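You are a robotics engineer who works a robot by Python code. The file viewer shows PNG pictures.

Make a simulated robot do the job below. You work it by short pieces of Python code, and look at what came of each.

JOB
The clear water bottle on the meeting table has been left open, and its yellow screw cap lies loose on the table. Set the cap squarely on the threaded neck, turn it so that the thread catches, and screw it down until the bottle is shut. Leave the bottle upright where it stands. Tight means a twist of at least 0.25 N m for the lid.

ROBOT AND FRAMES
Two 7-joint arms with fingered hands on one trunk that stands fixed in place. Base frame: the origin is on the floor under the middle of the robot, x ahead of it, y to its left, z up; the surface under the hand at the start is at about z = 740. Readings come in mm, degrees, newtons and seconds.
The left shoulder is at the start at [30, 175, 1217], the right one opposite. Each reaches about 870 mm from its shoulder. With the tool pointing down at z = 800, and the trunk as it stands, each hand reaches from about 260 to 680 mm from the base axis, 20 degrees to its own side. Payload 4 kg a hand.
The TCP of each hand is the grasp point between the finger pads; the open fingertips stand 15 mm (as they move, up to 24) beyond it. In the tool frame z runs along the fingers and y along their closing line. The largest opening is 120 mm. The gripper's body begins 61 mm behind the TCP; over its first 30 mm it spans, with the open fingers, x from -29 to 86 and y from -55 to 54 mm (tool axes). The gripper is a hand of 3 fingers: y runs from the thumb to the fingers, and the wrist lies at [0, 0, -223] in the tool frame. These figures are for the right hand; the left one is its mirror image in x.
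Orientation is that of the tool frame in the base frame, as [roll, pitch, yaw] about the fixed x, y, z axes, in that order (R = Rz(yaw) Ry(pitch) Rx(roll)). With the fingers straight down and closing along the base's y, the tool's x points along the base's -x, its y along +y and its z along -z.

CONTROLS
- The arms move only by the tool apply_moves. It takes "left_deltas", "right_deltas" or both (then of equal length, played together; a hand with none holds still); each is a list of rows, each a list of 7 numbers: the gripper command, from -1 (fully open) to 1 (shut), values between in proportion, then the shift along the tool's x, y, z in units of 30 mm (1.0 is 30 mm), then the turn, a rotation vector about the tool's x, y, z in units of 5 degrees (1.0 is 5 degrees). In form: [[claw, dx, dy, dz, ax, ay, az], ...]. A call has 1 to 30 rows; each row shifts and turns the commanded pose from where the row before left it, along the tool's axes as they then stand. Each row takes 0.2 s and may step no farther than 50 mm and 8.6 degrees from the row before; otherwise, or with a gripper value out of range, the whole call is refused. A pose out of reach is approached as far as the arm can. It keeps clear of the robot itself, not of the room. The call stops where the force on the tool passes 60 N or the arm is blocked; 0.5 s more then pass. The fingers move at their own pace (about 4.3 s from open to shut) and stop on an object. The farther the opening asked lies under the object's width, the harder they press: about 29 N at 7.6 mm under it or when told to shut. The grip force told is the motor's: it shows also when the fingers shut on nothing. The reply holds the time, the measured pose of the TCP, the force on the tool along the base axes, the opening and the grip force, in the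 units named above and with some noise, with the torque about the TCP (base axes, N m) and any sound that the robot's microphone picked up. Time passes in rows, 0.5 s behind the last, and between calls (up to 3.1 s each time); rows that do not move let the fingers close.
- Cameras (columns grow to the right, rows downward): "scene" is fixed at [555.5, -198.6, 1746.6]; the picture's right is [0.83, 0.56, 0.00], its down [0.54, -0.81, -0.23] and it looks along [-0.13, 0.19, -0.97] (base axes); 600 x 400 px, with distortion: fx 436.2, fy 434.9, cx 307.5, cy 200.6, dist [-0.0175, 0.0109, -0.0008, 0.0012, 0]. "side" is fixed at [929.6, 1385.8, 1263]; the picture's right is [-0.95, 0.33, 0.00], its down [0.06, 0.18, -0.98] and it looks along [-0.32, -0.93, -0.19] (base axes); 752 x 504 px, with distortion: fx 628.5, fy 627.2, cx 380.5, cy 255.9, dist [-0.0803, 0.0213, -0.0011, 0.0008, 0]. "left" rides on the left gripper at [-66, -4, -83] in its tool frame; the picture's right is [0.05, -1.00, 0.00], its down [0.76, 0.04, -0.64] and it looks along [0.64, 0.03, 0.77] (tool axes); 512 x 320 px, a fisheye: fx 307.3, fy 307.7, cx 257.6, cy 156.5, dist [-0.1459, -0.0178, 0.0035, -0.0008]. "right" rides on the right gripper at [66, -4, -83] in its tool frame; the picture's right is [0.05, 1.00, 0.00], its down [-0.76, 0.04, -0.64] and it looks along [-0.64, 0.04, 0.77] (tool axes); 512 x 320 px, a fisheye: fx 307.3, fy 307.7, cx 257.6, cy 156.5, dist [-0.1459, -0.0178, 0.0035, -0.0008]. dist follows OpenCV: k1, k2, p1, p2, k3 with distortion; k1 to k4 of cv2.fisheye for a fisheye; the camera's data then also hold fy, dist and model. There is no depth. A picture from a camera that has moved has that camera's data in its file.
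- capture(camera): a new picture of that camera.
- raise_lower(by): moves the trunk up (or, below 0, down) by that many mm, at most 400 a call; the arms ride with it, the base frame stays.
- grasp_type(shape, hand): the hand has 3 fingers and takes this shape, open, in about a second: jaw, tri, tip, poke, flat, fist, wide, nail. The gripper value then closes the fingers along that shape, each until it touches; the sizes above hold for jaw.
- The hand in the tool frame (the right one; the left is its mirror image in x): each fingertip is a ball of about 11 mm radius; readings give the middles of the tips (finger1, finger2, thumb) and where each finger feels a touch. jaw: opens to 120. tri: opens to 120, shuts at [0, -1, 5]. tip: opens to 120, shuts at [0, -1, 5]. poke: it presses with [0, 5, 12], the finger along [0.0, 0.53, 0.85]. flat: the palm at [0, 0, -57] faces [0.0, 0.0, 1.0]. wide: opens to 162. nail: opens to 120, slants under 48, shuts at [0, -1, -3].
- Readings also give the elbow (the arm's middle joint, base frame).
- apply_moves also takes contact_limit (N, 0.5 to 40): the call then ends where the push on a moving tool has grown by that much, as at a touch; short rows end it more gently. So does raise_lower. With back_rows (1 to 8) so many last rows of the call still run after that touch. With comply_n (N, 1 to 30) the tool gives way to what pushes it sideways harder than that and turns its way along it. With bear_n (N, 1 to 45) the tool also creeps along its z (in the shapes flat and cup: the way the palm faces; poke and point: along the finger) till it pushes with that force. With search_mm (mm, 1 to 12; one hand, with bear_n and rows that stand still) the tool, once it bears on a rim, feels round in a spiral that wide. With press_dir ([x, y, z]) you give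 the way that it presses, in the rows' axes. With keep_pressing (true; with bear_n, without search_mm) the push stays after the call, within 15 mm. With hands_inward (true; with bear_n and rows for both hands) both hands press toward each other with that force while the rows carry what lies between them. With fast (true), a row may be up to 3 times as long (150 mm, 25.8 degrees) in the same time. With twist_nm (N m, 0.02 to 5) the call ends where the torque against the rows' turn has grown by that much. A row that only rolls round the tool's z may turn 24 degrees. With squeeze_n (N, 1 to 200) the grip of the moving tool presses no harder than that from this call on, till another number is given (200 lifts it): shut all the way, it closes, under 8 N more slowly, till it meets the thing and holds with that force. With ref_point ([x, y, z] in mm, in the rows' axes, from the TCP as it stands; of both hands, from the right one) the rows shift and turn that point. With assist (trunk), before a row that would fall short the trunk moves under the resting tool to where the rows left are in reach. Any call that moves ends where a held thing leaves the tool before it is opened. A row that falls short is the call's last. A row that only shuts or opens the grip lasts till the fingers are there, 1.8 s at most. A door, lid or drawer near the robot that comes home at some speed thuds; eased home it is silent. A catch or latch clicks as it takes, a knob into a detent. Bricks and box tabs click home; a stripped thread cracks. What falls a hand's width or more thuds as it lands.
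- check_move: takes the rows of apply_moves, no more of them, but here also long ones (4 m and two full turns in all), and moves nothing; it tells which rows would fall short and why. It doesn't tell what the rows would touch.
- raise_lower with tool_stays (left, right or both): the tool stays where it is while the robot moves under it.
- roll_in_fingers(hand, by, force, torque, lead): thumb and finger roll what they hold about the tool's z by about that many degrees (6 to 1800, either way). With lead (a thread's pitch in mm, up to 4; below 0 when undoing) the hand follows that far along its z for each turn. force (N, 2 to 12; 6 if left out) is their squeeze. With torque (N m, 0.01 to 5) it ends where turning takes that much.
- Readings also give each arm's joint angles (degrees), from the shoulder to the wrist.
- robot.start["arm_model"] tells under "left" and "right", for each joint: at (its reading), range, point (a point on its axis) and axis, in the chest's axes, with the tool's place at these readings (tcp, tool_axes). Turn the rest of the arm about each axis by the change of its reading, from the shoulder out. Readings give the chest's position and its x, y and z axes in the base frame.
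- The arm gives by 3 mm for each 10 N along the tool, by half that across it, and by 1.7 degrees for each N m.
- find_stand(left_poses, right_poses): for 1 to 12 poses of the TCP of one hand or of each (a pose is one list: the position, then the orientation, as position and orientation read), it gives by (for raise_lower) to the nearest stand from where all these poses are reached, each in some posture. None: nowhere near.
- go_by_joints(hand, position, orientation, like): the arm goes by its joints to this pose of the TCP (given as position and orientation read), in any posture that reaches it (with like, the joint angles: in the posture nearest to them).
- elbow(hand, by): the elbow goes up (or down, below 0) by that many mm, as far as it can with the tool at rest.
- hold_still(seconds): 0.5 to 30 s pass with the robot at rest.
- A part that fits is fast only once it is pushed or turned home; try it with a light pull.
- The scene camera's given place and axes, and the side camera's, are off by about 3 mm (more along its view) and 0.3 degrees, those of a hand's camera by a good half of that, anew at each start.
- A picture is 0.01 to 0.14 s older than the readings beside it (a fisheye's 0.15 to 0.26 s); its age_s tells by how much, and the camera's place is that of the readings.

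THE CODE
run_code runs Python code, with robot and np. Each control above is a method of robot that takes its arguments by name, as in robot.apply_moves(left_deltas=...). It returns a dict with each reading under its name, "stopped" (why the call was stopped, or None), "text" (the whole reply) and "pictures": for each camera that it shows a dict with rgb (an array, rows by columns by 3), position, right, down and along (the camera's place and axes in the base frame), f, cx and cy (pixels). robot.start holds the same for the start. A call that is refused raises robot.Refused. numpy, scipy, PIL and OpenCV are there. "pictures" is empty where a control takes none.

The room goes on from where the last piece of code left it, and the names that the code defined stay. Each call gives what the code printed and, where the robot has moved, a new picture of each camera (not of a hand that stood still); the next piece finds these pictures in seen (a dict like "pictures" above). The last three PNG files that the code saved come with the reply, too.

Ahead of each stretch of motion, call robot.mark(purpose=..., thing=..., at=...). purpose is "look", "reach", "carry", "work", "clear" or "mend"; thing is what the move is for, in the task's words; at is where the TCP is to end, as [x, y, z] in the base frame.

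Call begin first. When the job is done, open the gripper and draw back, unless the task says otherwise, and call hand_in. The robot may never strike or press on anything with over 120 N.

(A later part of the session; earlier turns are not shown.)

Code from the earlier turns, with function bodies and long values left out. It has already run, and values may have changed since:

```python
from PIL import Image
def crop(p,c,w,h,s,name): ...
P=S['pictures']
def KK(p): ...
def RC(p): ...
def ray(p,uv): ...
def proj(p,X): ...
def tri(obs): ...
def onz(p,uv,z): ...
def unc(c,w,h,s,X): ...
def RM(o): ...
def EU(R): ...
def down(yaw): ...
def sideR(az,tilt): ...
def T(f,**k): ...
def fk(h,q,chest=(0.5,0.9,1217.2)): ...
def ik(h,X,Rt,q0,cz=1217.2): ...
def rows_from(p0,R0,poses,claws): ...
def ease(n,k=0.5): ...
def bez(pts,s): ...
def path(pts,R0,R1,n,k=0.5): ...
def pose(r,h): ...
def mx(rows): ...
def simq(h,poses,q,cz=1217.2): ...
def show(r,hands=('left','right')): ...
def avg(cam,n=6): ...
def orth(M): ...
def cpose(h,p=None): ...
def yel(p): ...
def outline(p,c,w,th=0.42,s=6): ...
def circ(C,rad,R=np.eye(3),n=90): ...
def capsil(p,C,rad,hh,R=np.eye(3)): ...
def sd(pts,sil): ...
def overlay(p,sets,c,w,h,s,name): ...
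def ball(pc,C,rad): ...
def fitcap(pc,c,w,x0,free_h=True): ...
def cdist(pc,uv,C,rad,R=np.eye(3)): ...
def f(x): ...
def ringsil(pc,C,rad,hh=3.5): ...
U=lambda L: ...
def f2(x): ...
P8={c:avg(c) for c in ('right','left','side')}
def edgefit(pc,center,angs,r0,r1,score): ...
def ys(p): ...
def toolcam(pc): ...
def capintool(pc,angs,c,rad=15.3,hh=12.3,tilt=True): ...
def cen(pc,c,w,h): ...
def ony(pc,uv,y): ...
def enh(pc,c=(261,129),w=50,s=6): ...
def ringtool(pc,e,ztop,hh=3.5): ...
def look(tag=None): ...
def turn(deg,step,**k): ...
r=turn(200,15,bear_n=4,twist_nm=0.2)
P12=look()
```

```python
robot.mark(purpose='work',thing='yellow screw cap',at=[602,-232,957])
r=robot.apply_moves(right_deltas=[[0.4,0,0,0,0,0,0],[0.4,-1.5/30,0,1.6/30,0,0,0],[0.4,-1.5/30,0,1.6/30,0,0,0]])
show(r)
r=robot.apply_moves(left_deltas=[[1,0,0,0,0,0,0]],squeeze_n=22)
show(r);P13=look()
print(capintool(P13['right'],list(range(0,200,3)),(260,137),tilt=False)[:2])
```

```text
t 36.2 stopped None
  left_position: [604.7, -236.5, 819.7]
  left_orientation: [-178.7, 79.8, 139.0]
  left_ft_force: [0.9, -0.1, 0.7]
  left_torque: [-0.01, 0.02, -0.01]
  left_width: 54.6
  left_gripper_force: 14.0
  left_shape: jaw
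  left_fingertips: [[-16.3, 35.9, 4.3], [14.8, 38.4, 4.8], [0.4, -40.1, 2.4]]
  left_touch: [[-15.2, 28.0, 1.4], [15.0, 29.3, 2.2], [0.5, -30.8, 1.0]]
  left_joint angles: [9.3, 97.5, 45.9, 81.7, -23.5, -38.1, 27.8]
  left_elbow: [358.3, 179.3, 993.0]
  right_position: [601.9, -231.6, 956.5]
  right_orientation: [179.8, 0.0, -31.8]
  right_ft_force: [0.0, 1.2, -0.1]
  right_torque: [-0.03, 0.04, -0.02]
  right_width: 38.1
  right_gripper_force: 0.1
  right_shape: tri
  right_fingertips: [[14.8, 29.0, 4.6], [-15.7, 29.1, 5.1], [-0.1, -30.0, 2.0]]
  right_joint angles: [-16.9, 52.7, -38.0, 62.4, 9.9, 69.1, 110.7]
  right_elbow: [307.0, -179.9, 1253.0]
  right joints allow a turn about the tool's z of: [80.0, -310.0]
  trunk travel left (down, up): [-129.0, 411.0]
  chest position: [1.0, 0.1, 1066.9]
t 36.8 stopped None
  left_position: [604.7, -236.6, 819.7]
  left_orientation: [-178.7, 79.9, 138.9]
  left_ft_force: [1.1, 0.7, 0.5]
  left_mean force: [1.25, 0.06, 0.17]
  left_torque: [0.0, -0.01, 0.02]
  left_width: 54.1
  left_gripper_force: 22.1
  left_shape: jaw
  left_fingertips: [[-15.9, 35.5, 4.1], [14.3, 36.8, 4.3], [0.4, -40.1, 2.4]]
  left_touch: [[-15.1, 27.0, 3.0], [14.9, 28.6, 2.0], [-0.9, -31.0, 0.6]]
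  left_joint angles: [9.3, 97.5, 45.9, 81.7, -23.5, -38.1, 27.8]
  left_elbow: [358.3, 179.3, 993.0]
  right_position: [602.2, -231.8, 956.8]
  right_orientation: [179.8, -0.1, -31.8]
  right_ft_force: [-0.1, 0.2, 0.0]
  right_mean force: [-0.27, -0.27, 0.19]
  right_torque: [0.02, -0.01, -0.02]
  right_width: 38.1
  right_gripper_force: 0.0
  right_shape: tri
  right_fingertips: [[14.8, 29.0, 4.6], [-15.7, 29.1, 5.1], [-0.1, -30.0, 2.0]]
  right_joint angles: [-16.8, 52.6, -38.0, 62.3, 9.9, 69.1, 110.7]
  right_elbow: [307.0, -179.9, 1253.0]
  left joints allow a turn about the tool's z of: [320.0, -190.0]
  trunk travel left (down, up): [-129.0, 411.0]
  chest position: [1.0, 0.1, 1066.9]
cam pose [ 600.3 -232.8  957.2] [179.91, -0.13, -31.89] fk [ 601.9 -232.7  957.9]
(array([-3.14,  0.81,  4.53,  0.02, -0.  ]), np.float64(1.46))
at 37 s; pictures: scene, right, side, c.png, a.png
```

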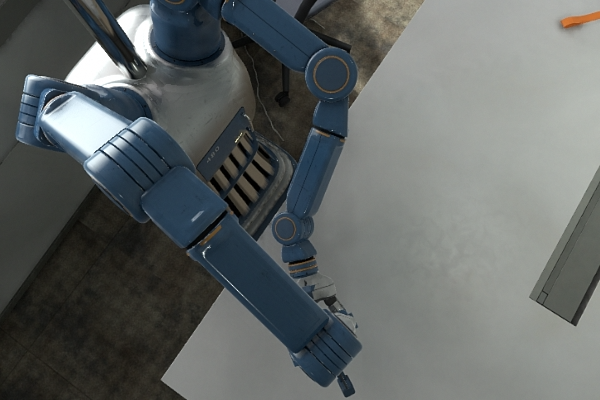

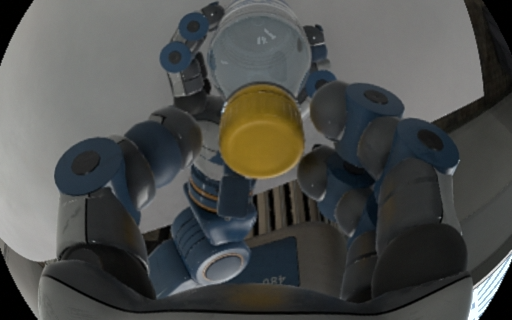

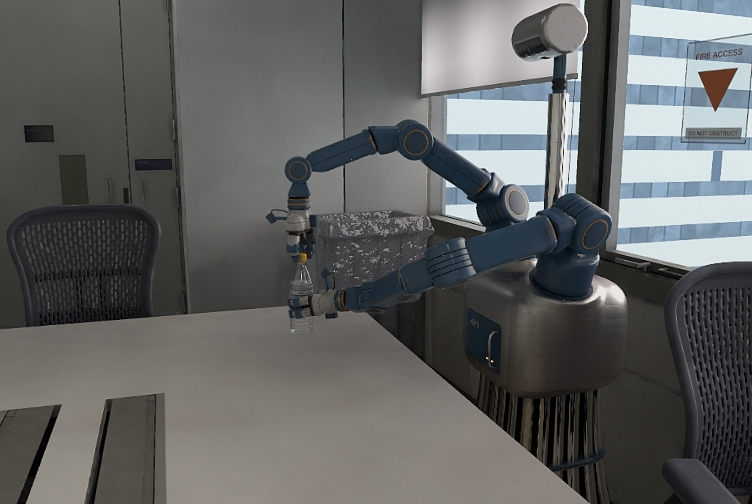

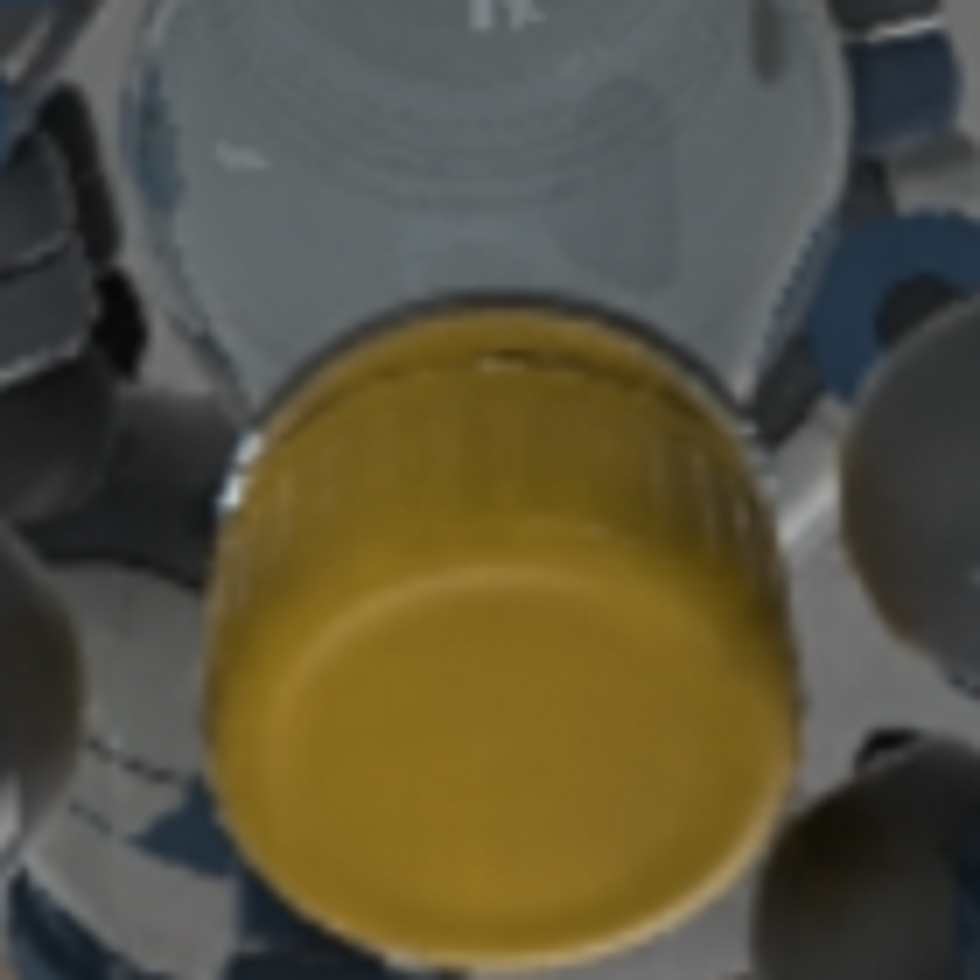

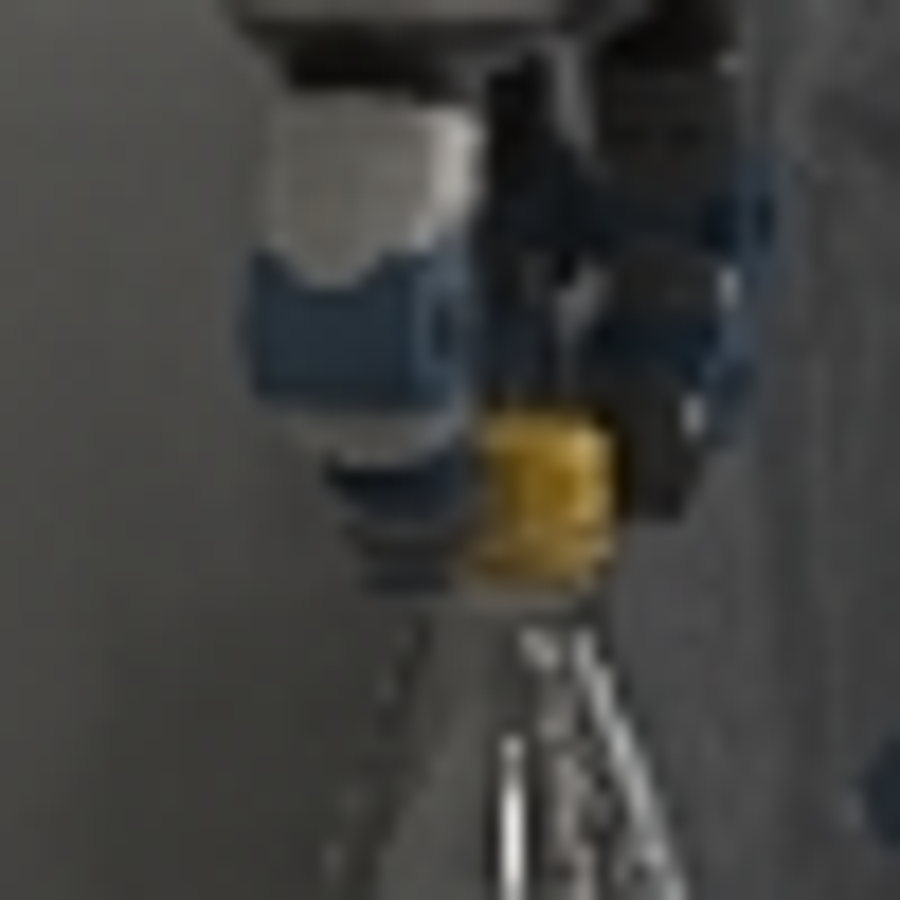

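```python
robot.mark(purpose='work',thing='yellow screw cap',at=[601,-232,957])
r=robot.apply_moves(right_deltas=[[0.5,-1.2/30,0,0,0,0,0],[1,0,0,0,0,0,0]],squeeze_n=28)
show(r,['right'])
t=np.array(r['right_touch'],float)
if r['right_gripper_force']>18 and not r['stopped']:
    r=turn(60,2.5,bear_n=3,twist_nm=0.35)
    show(r)
P14=look()
```

```text
t 39.3 stopped None
  right_position: [601.5, -231.8, 956.6]
  right_orientation: [179.7, -0.1, -31.9]
  right_ft_force: [-0.3, 0.8, -2.7]
  right_torque: [-0.04, -0.02, -0.06]
  right_width: 22.8
  right_gripper_force: 27.7
  right_shape: tri
  right_fingertips: [[16.6, 20.9, 3.8], [-16.5, 18.7, 4.2], [0.3, -19.9, 2.1]]
  right_touch: [[11.7, 14.7, 3.7], [-11.5, 14.0, 2.7], [-0.1, -11.5, 2.4]]
  right_joint angles: [-17.1, 52.6, -38.1, 62.7, 9.9, 68.9, 110.9]
  right_elbow: [307.4, -178.7, 1256.9]
  right joints allow a turn about the tool's z of: [80.0, -310.0]
  trunk travel left (down, up): [-129.0, 411.0]
  chest position: [1.3, -0.1, 1066.9]
t 44.1 stopped stopped in row 11 (right hand): the torque grew by the amount asked; the commanded pose is now the measured one
  left_position: [603.3, -236.0, 819.4]
  left_orientation: [-179.6, 79.8, 137.0]
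  left_ft_force: [-1.5, 0.3, 1.1]
  left_torque: [0.02, 0.0, -0.28]
  left_width: 53.4
  left_gripper_force: 22.3
  left_shape: jaw
  left_fingertips: [[-14.8, 34.8, 4.2], [15.3, 37.2, 5.7], [-0.3, -38.4, 3.3]]
  left_touch: [[-14.3, 27.2, 2.0], [16.0, 29.6, 2.1], [-0.1, -30.3, 1.4]]
  left_joint angles: [9.7, 97.4, 46.0, 81.7, -24.6, -36.8, 28.3]
  left_elbow: [356.3, 177.8, 994.8]
  right_position: [601.1, -234.0, 955.4]
  right_orientation: [179.6, 0.0, -55.7]
  right_ft_force: [0.3, -1.1, 1.7]
  right_torque: [0.03, 0.07, 0.29]
  right_width: 23.6
  right_gripper_force: 28.3
  right_shape: tri
  right_fingertips: [[17.5, 17.9, 2.3], [-14.9, 20.5, 3.6], [0.9, -21.8, 1.7]]
  right_touch: [[10.5, 14.4, 2.2], [-10.9, 15.3, 4.1], [-0.1, -12.0, 0.4]]
  right_joint angles: [-18.7, 54.4, -42.9, 62.1, 14.5, 69.8, 132.2]
  right_elbow: [308.2, -171.7, 1256.0]
  right joints allow a turn about the tool's z of: [50.0, -340.0]
  trunk travel left (down, up): [-129.0, 411.0]
  chest position: [0.7, 0.1, 1066.9]
  stopped in row 11 (right hand): the torque grew by the amount asked; the commanded pose is now the measured one
cam pose [ 600.5 -231.3  953.4] [179.55, 0.09, -55.73] fk [ 601.1 -231.7  954.9]
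at 44 s; pictures: scene, right, side, c.png, a.png
```

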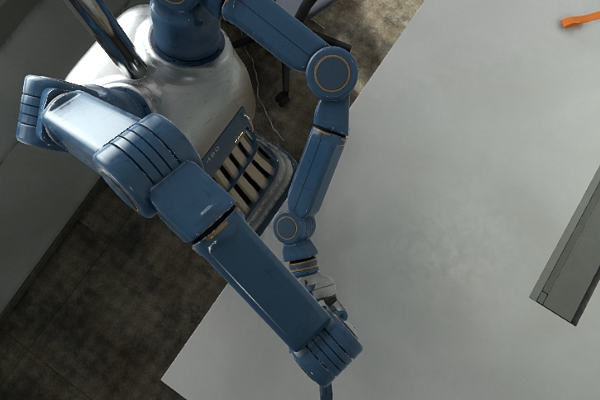

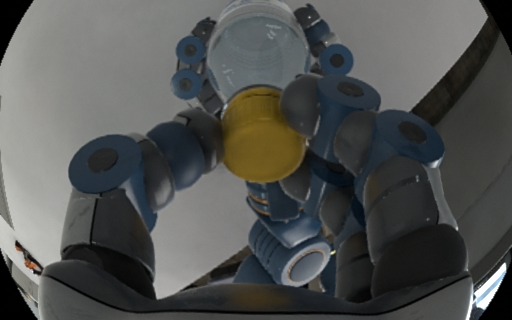

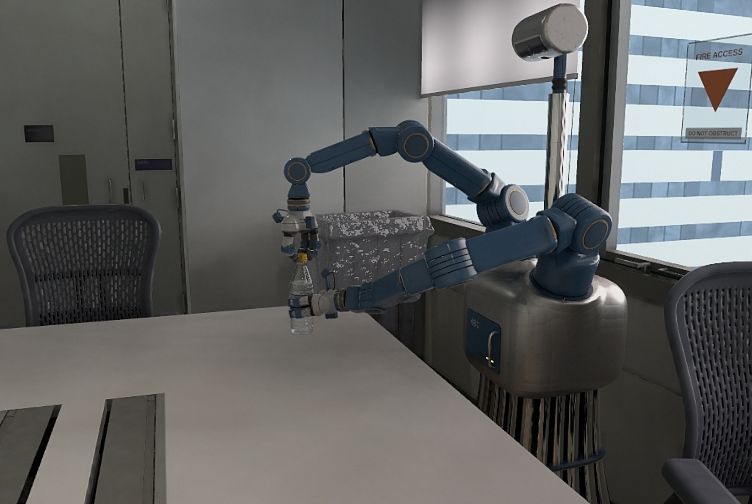

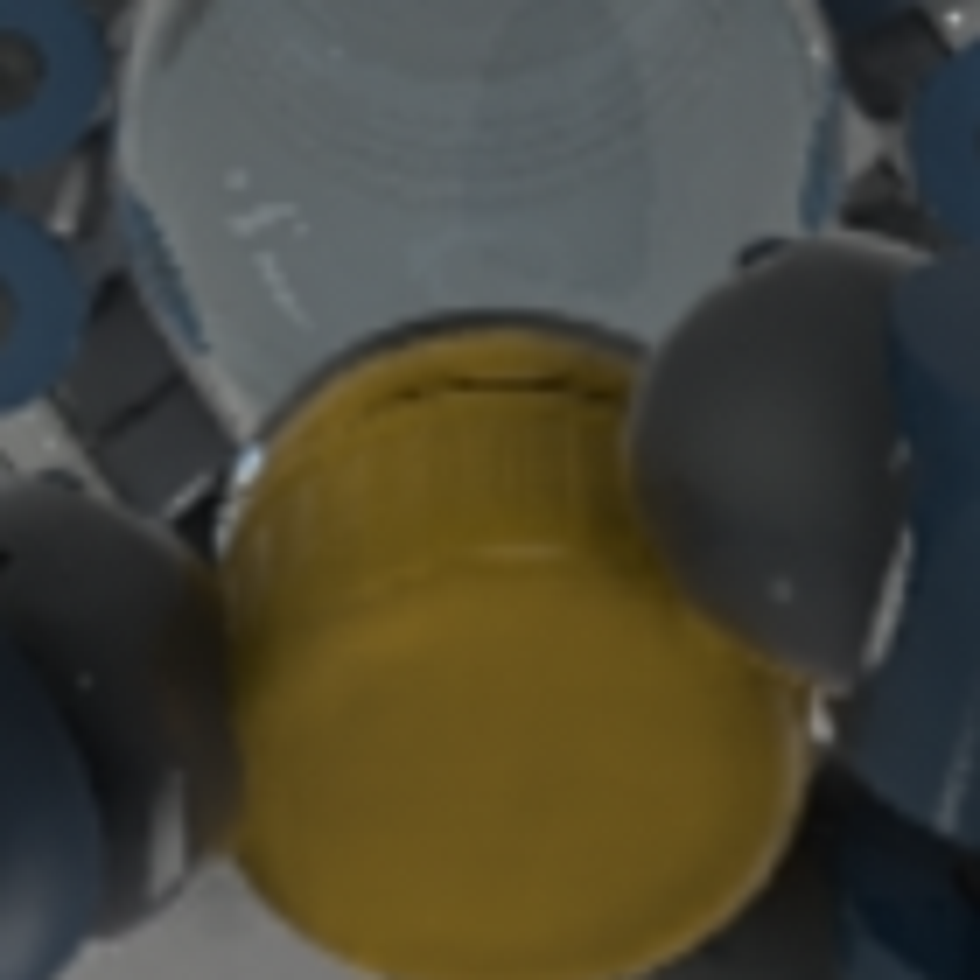

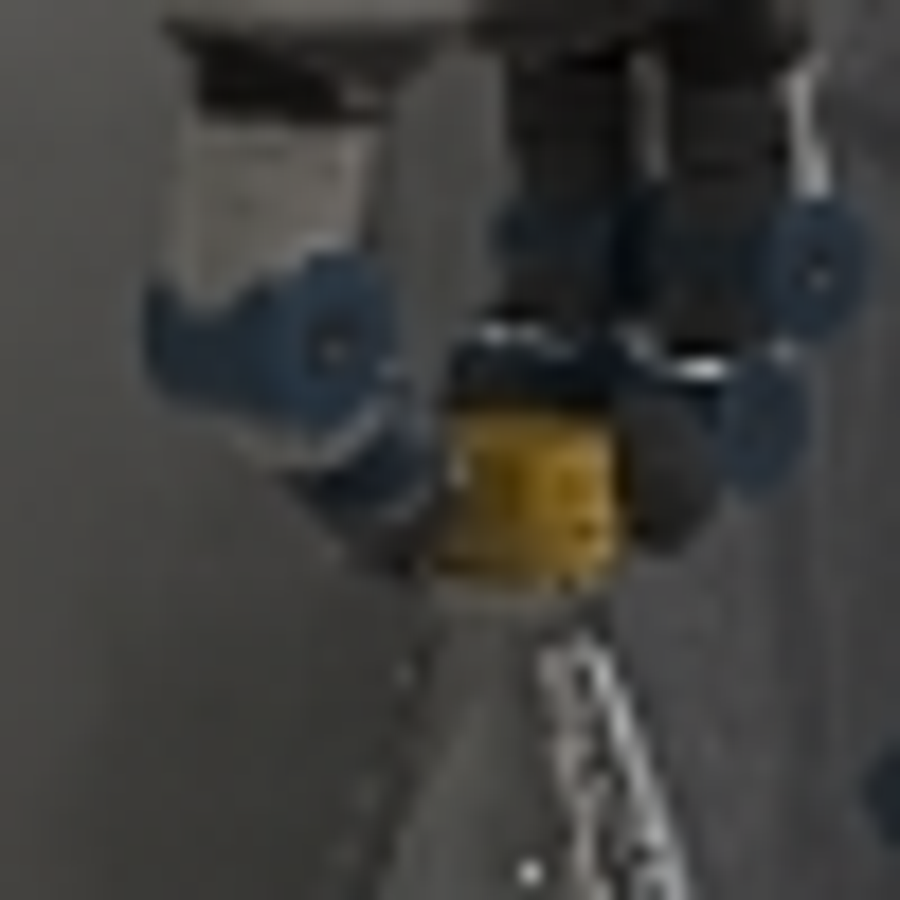

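```python
robot.mark(purpose='work',thing='yellow screw cap',at=[601,-232,955])
r=turn(12,2,bear_n=3,twist_nm=0.1)
show(r)
P15=look();P15['left']=avg('left')
Image.fromarray(np.vstack([P8['left']['rgb'],P15['left']['rgb']])).resize((1024,1280),Image.BICUBIC).save('b.png')
```

```text
t 45.5 stopped stopped in row 4 (right hand): the torque grew by the amount asked; the commanded pose is now the measured one
  left_position: [603.1, -236.2, 819.4]
  left_orientation: [-179.1, 79.9, 136.7]
  left_ft_force: [-1.0, -0.5, 0.7]
  left_torque: [0.0, 0.0, -0.31]
  left_width: 53.3
  left_gripper_force: 22.1
  left_shape: jaw
  left_fingertips: [[-14.8, 34.8, 4.2], [15.3, 37.2, 5.7], [-0.3, -38.4, 3.3]]
  left_touch: [[-14.1, 27.8, 1.9], [16.6, 30.1, 1.7], [0.3, -29.8, 0.7]]
  left_joint angles: [9.9, 97.4, 46.1, 81.6, -25.4, -35.8, 28.7]
  left_elbow: [355.1, 181.2, 994.2]
  right_position: [601.2, -234.1, 955.6]
  right_orientation: [179.3, 0.0, -60.5]
  right_ft_force: [0.6, 0.4, 1.9]
  right_torque: [0.01, 0.07, 0.34]
  right_width: 22.8
  right_gripper_force: 28.2
  right_shape: tri
  right_fingertips: [[15.9, 18.3, 2.9], [-14.9, 20.5, 3.6], [0.9, -21.8, 1.7]]
  right_touch: [[10.9, 14.9, 2.0], [-11.5, 15.0, 4.4], [0.3, -11.5, 1.2]]
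  right_joint angles: [-19.0, 54.9, -43.9, 61.6, 15.3, 70.4, 136.7]
  right_elbow: [307.8, -168.1, 1249.5]
  right joints allow a turn about the tool's z of: [50.0, -340.0]
  trunk travel left (down, up): [-129.0, 411.0]
  chest position: [0.7, 0.1, 1066.9]
  stopped in row 4 (right hand): the torque grew by the amount asked; the commanded pose is now the measured one
cam pose [ 600.3 -232.9  954.8] [179.39, 0.09, -60.54] fk [ 601.4 -231.8  955.4]
at 46 s; pictures: scene, right, side, c.png, a.png, b.png
```

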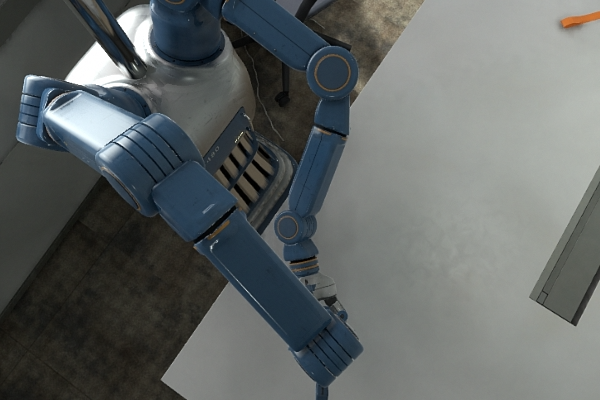

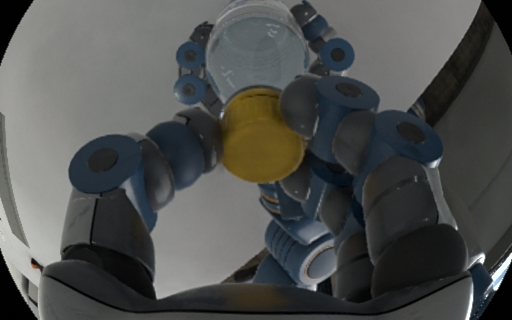

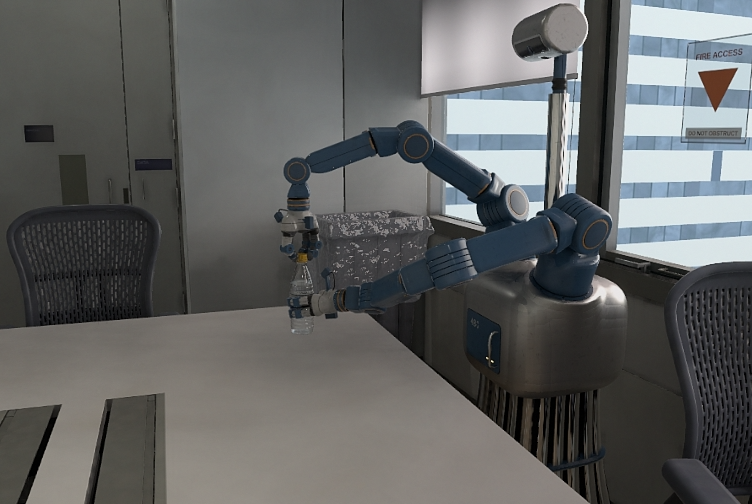

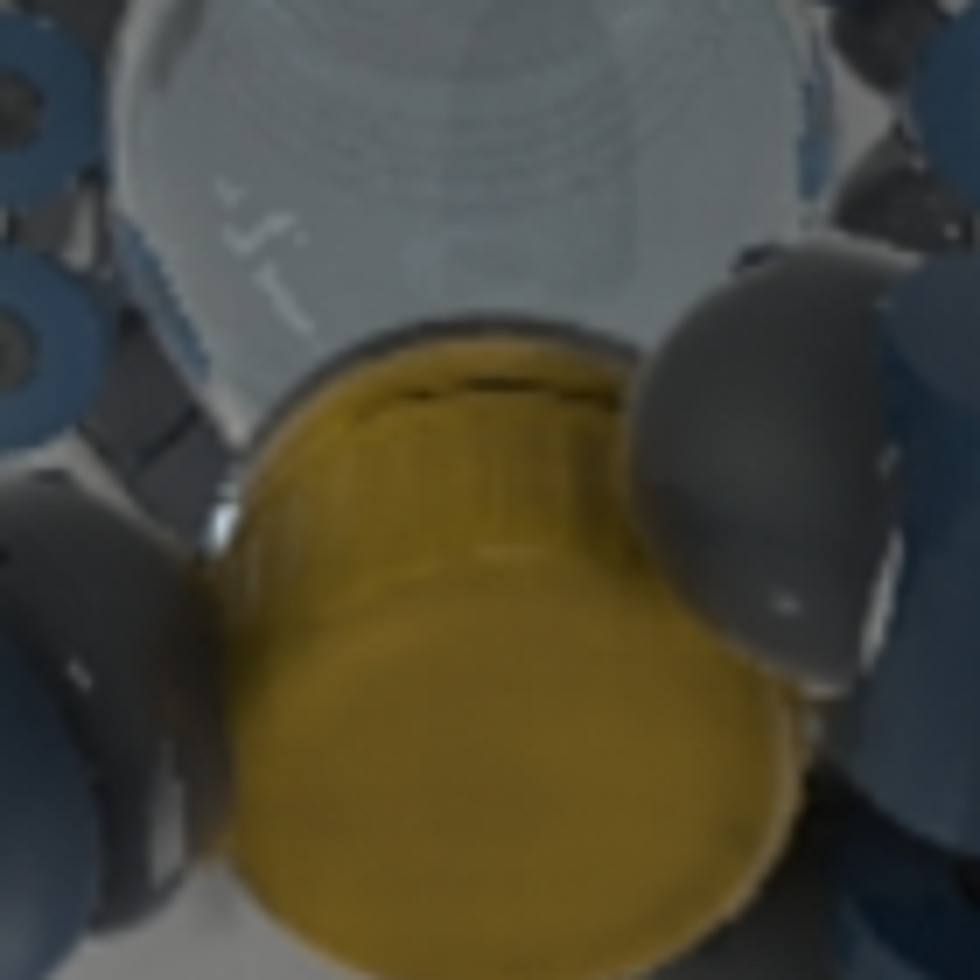

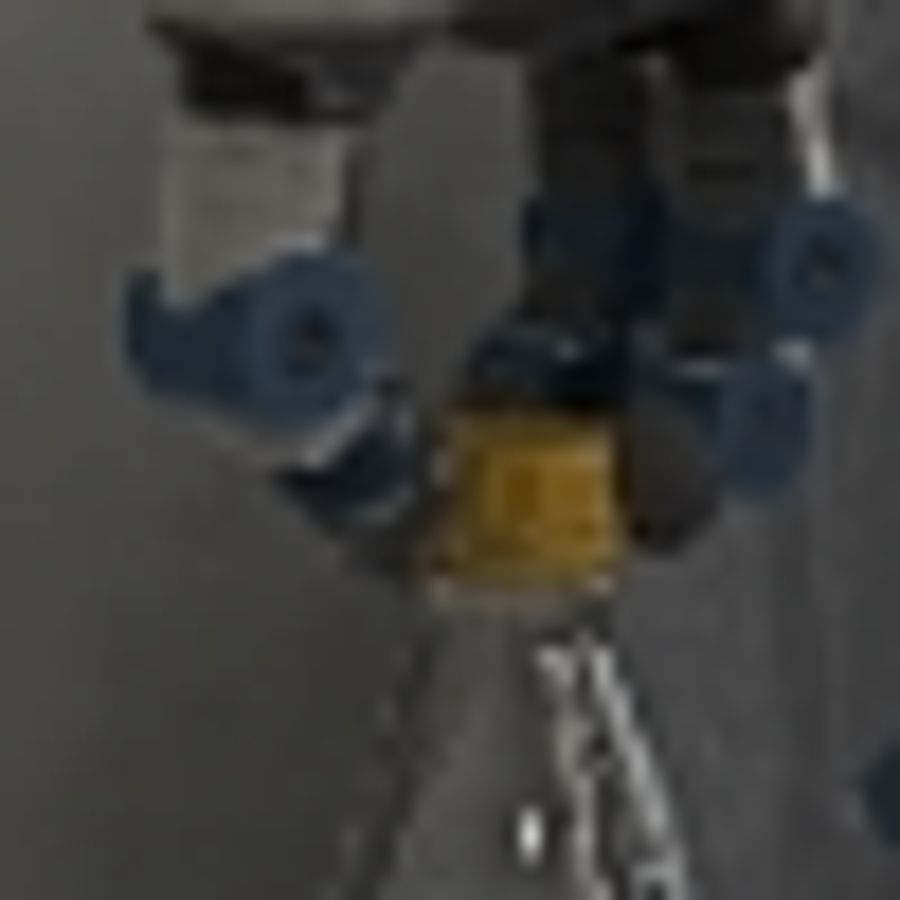

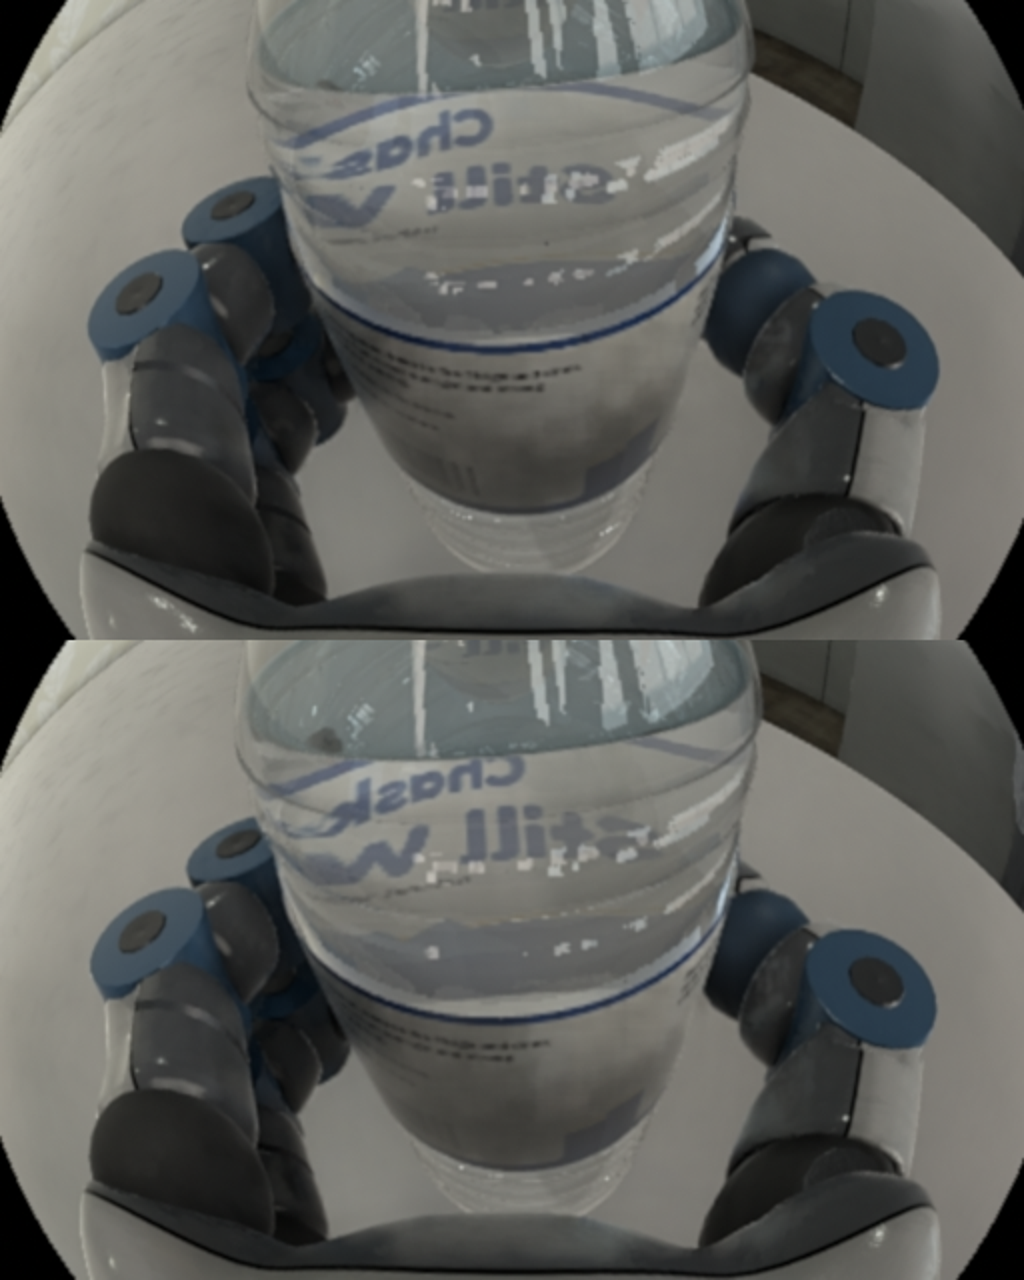

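```python
robot.mark(purpose='clear',thing='yellow screw cap',at=[540,-290,1080])
r=robot.apply_moves(right_deltas=[[0.1,0,0,0,0,0,0]])
show(r);P16=look()
crop(P16['right'],(260,130),70,70,7,'c.png')
```

```text
t 47.5 stopped None
  left_position: [604.6, -236.8, 820.2]
  left_orientation: [-179.4, 79.7, 137.0]
  left_ft_force: [1.4, -0.4, 1.9]
  left_mean force: [0.71, -0.49, 1.28]
  left_torque: [-0.01, 0.0, -0.06]
  left_width: 53.3
  left_gripper_force: 21.7
  left_shape: jaw
  left_fingertips: [[-14.8, 34.8, 4.2], [15.3, 37.2, 5.7], [-0.3, -38.4, 3.3]]
  left_touch: [[-15.2, 28.5, 2.9], [15.4, 29.3, 1.5], [-0.4, -29.4, 0.8]]
  left_joint angles: [9.7, 97.4, 46.0, 81.6, -24.7, -36.5, 28.4]
  left_elbow: [355.7, 177.3, 996.3]
  right_position: [602.4, -233.3, 952.1]
  right_orientation: [179.4, 0.0, -61.2]
  right_ft_force: [-0.7, -0.7, 0.1]
  right_mean force: [0.33, -0.18, 0.54]
  right_torque: [0.0, -0.01, 0.0]
  right_width: 55.1
  right_gripper_force: 0.1
  right_shape: tri
  right_fingertips: [[14.8, 38.4, 4.8], [-15.0, 37.1, 5.4], [-0.2, -39.4, 3.4]]
  right_joint angles: [-19.0, 55.1, -44.0, 61.7, 15.5, 70.0, 137.2]
  right_elbow: [308.7, -168.6, 1247.7]
  right joints allow a turn about the tool's z of: [50.0, -340.0]
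  trunk travel left (down, up): [-129.0, 411.0]
  chest position: [1.0, 0.1, 1066.9]
cam pose [ 602.1 -233.2  951.7] [179.37, -0.05, -61.19] fk [ 602.5 -231.8  953.3]
at 48 s; pictures: scene, right, side, a.png, c.png
```

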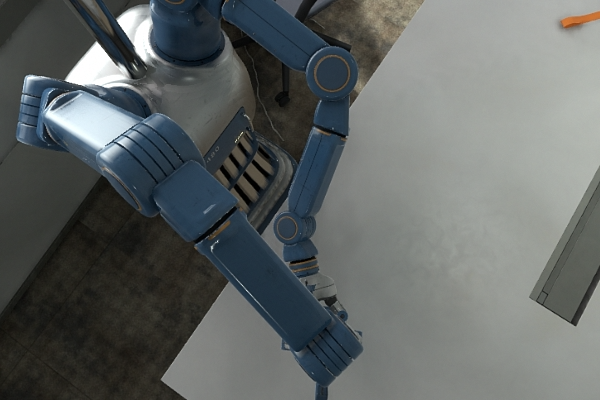

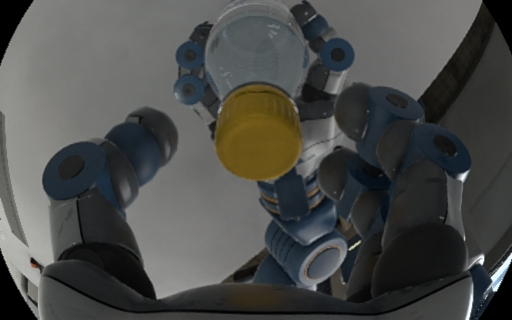

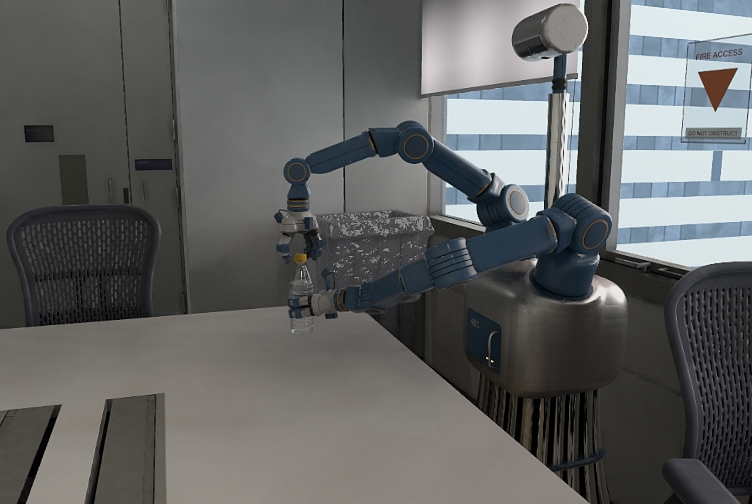

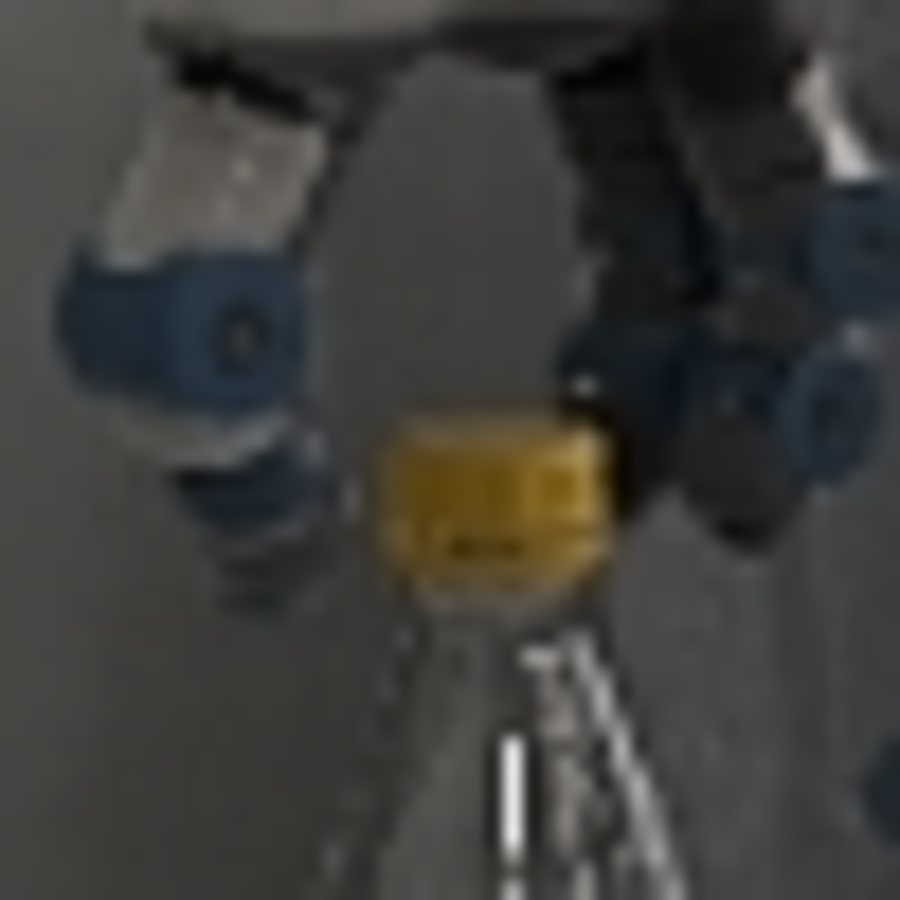

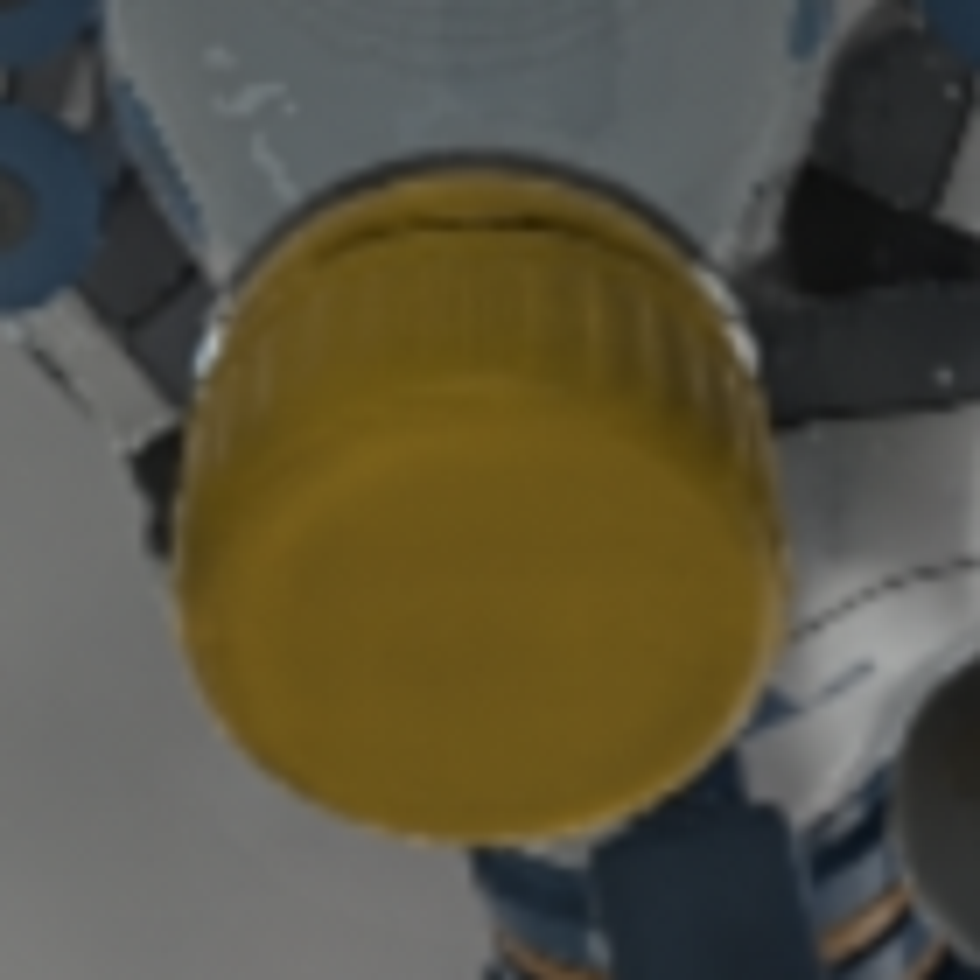

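```python
pr,Rr=cpose('right');pl,Rl=cpose('left')
end=pl-140*Rl[:,2]+[0,0,10]
robot.mark(purpose='clear',thing='clear water bottle',at=[540,-290,1080])
n=16
Rw=rows_from(pr,Rr,path([pr,pr+[0,0,70],pr+[0,0,120],[540,-290,1080]],Rr,Rr,n),[-1]*n)
Lr=[[-1,0,0,0,0,0,0]]*7+rows_from(pl,Rl,path([pl,end],Rl,Rl,9,0.8),[-1]*9)
c=robot.check_move(left_deltas=Lr,right_deltas=Rw)['text'];print(c)
if c.startswith('every row'):
    r=robot.apply_moves(left_deltas=Lr,right_deltas=Rw);show(r)
P17={c:avg(c) for c in ('left','side','right')}
im=Image.new('RGB',(1120,840));im.paste(crop(P['side'],(300,295),35,52,8,None),(0,0));im.paste(crop(P17['side'],(300,295),35,52,8,None),(560,0));im.save('a.png')
```

```text
every row is in reach
left fingertips at the last pose, as now bent (base frame): [[533.0, -121.0, 869.0], [531.0, -117.0, 839.0], [479.0, -172.0, 854.0]]
right fingertips at the last pose, as now bent (base frame): [[513.0, -321.0, 1077.0], [500.0, -294.0, 1077.0], [574.0, -271.0, 1078.0]]
t 51.2 stopped None
  left_position: [504.7, -142.7, 855.9]
  left_orientation: [-179.4, 79.8, 137.0]
  left_ft_force: [-0.1, 0.5, 0.0]
  left_torque: [-0.01, 0.01, 0.0]
  left_width: 119.6
  left_gripper_force: 0.1
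  left_shape: jaw
  left_fingertips: [[-14.3, 69.8, 3.9], [15.7, 70.5, 5.5], [0.3, -71.5, 2.4]]
  left_joint angles: [24.6, 84.6, 42.3, 117.2, -23.4, -52.4, 23.1]
  left_elbow: [344.3, 286.7, 1034.7]
  right_position: [539.6, -290.6, 1081.4]
  right_orientation: [179.5, 0.0, -61.2]
  right_ft_force: [0.3, -0.2, 0.2]
  right_torque: [0.0, 0.01, 0.0]
  right_width: 119.1
  right_gripper_force: 0.0
  right_shape: tri
  right_fingertips: [[14.8, 71.0, 4.8], [-14.9, 70.7, 4.9], [0.1, -72.8, 3.4]]
  right_joint angles: [-23.8, 38.1, -49.2, 66.6, 8.4, 80.4, 133.2]
  right_elbow: [245.8, -199.9, 1322.7]
  left joints allow a turn about the tool's z of: [300.0, -210.0]
  right joints allow a turn about the tool's z of: [60.0, -330.0]
  trunk travel left (down, up): [-129.0, 411.0]
  chest position: [1.0, 0.0, 1066.9]
at 51 s; pictures: scene, right, left, side, a.png
```

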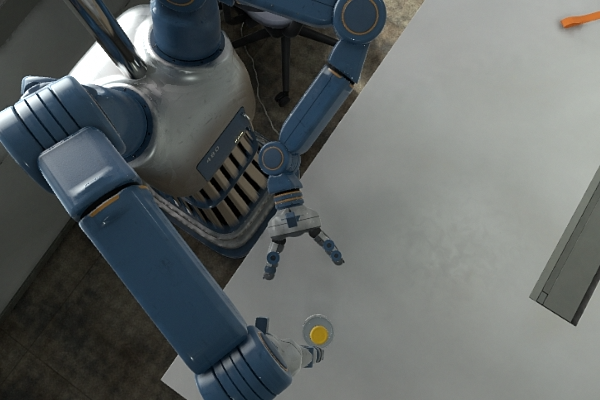

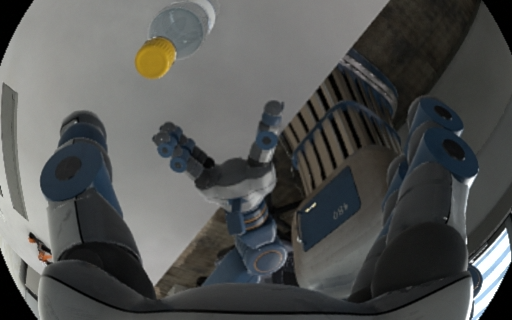

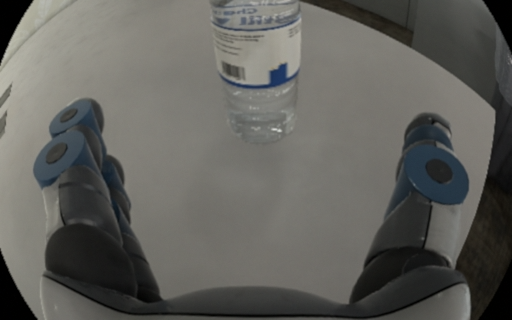

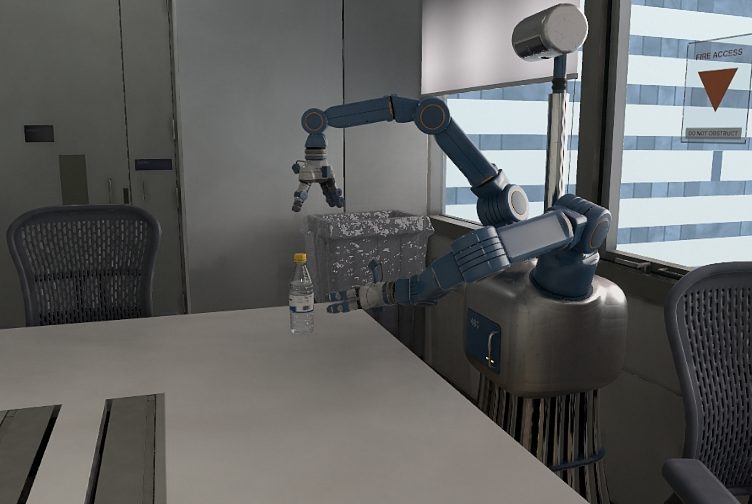

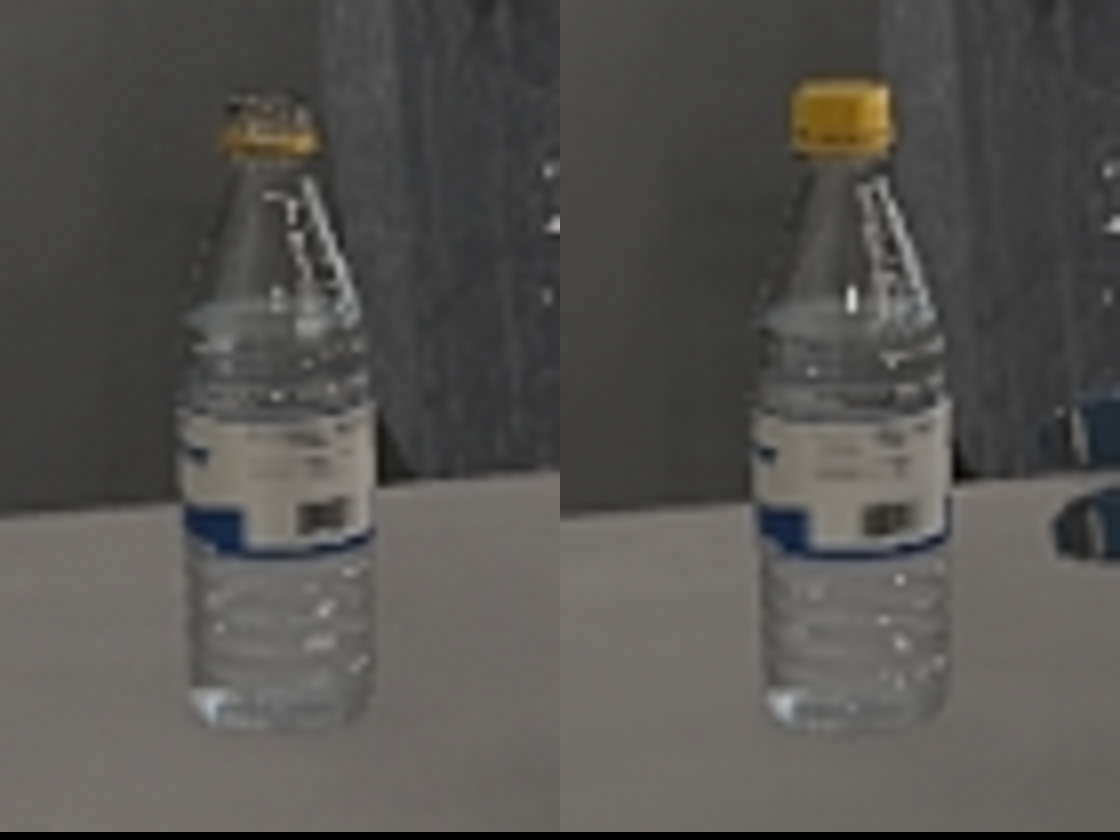

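Request:
hand_in()

```text
Handed in.
```

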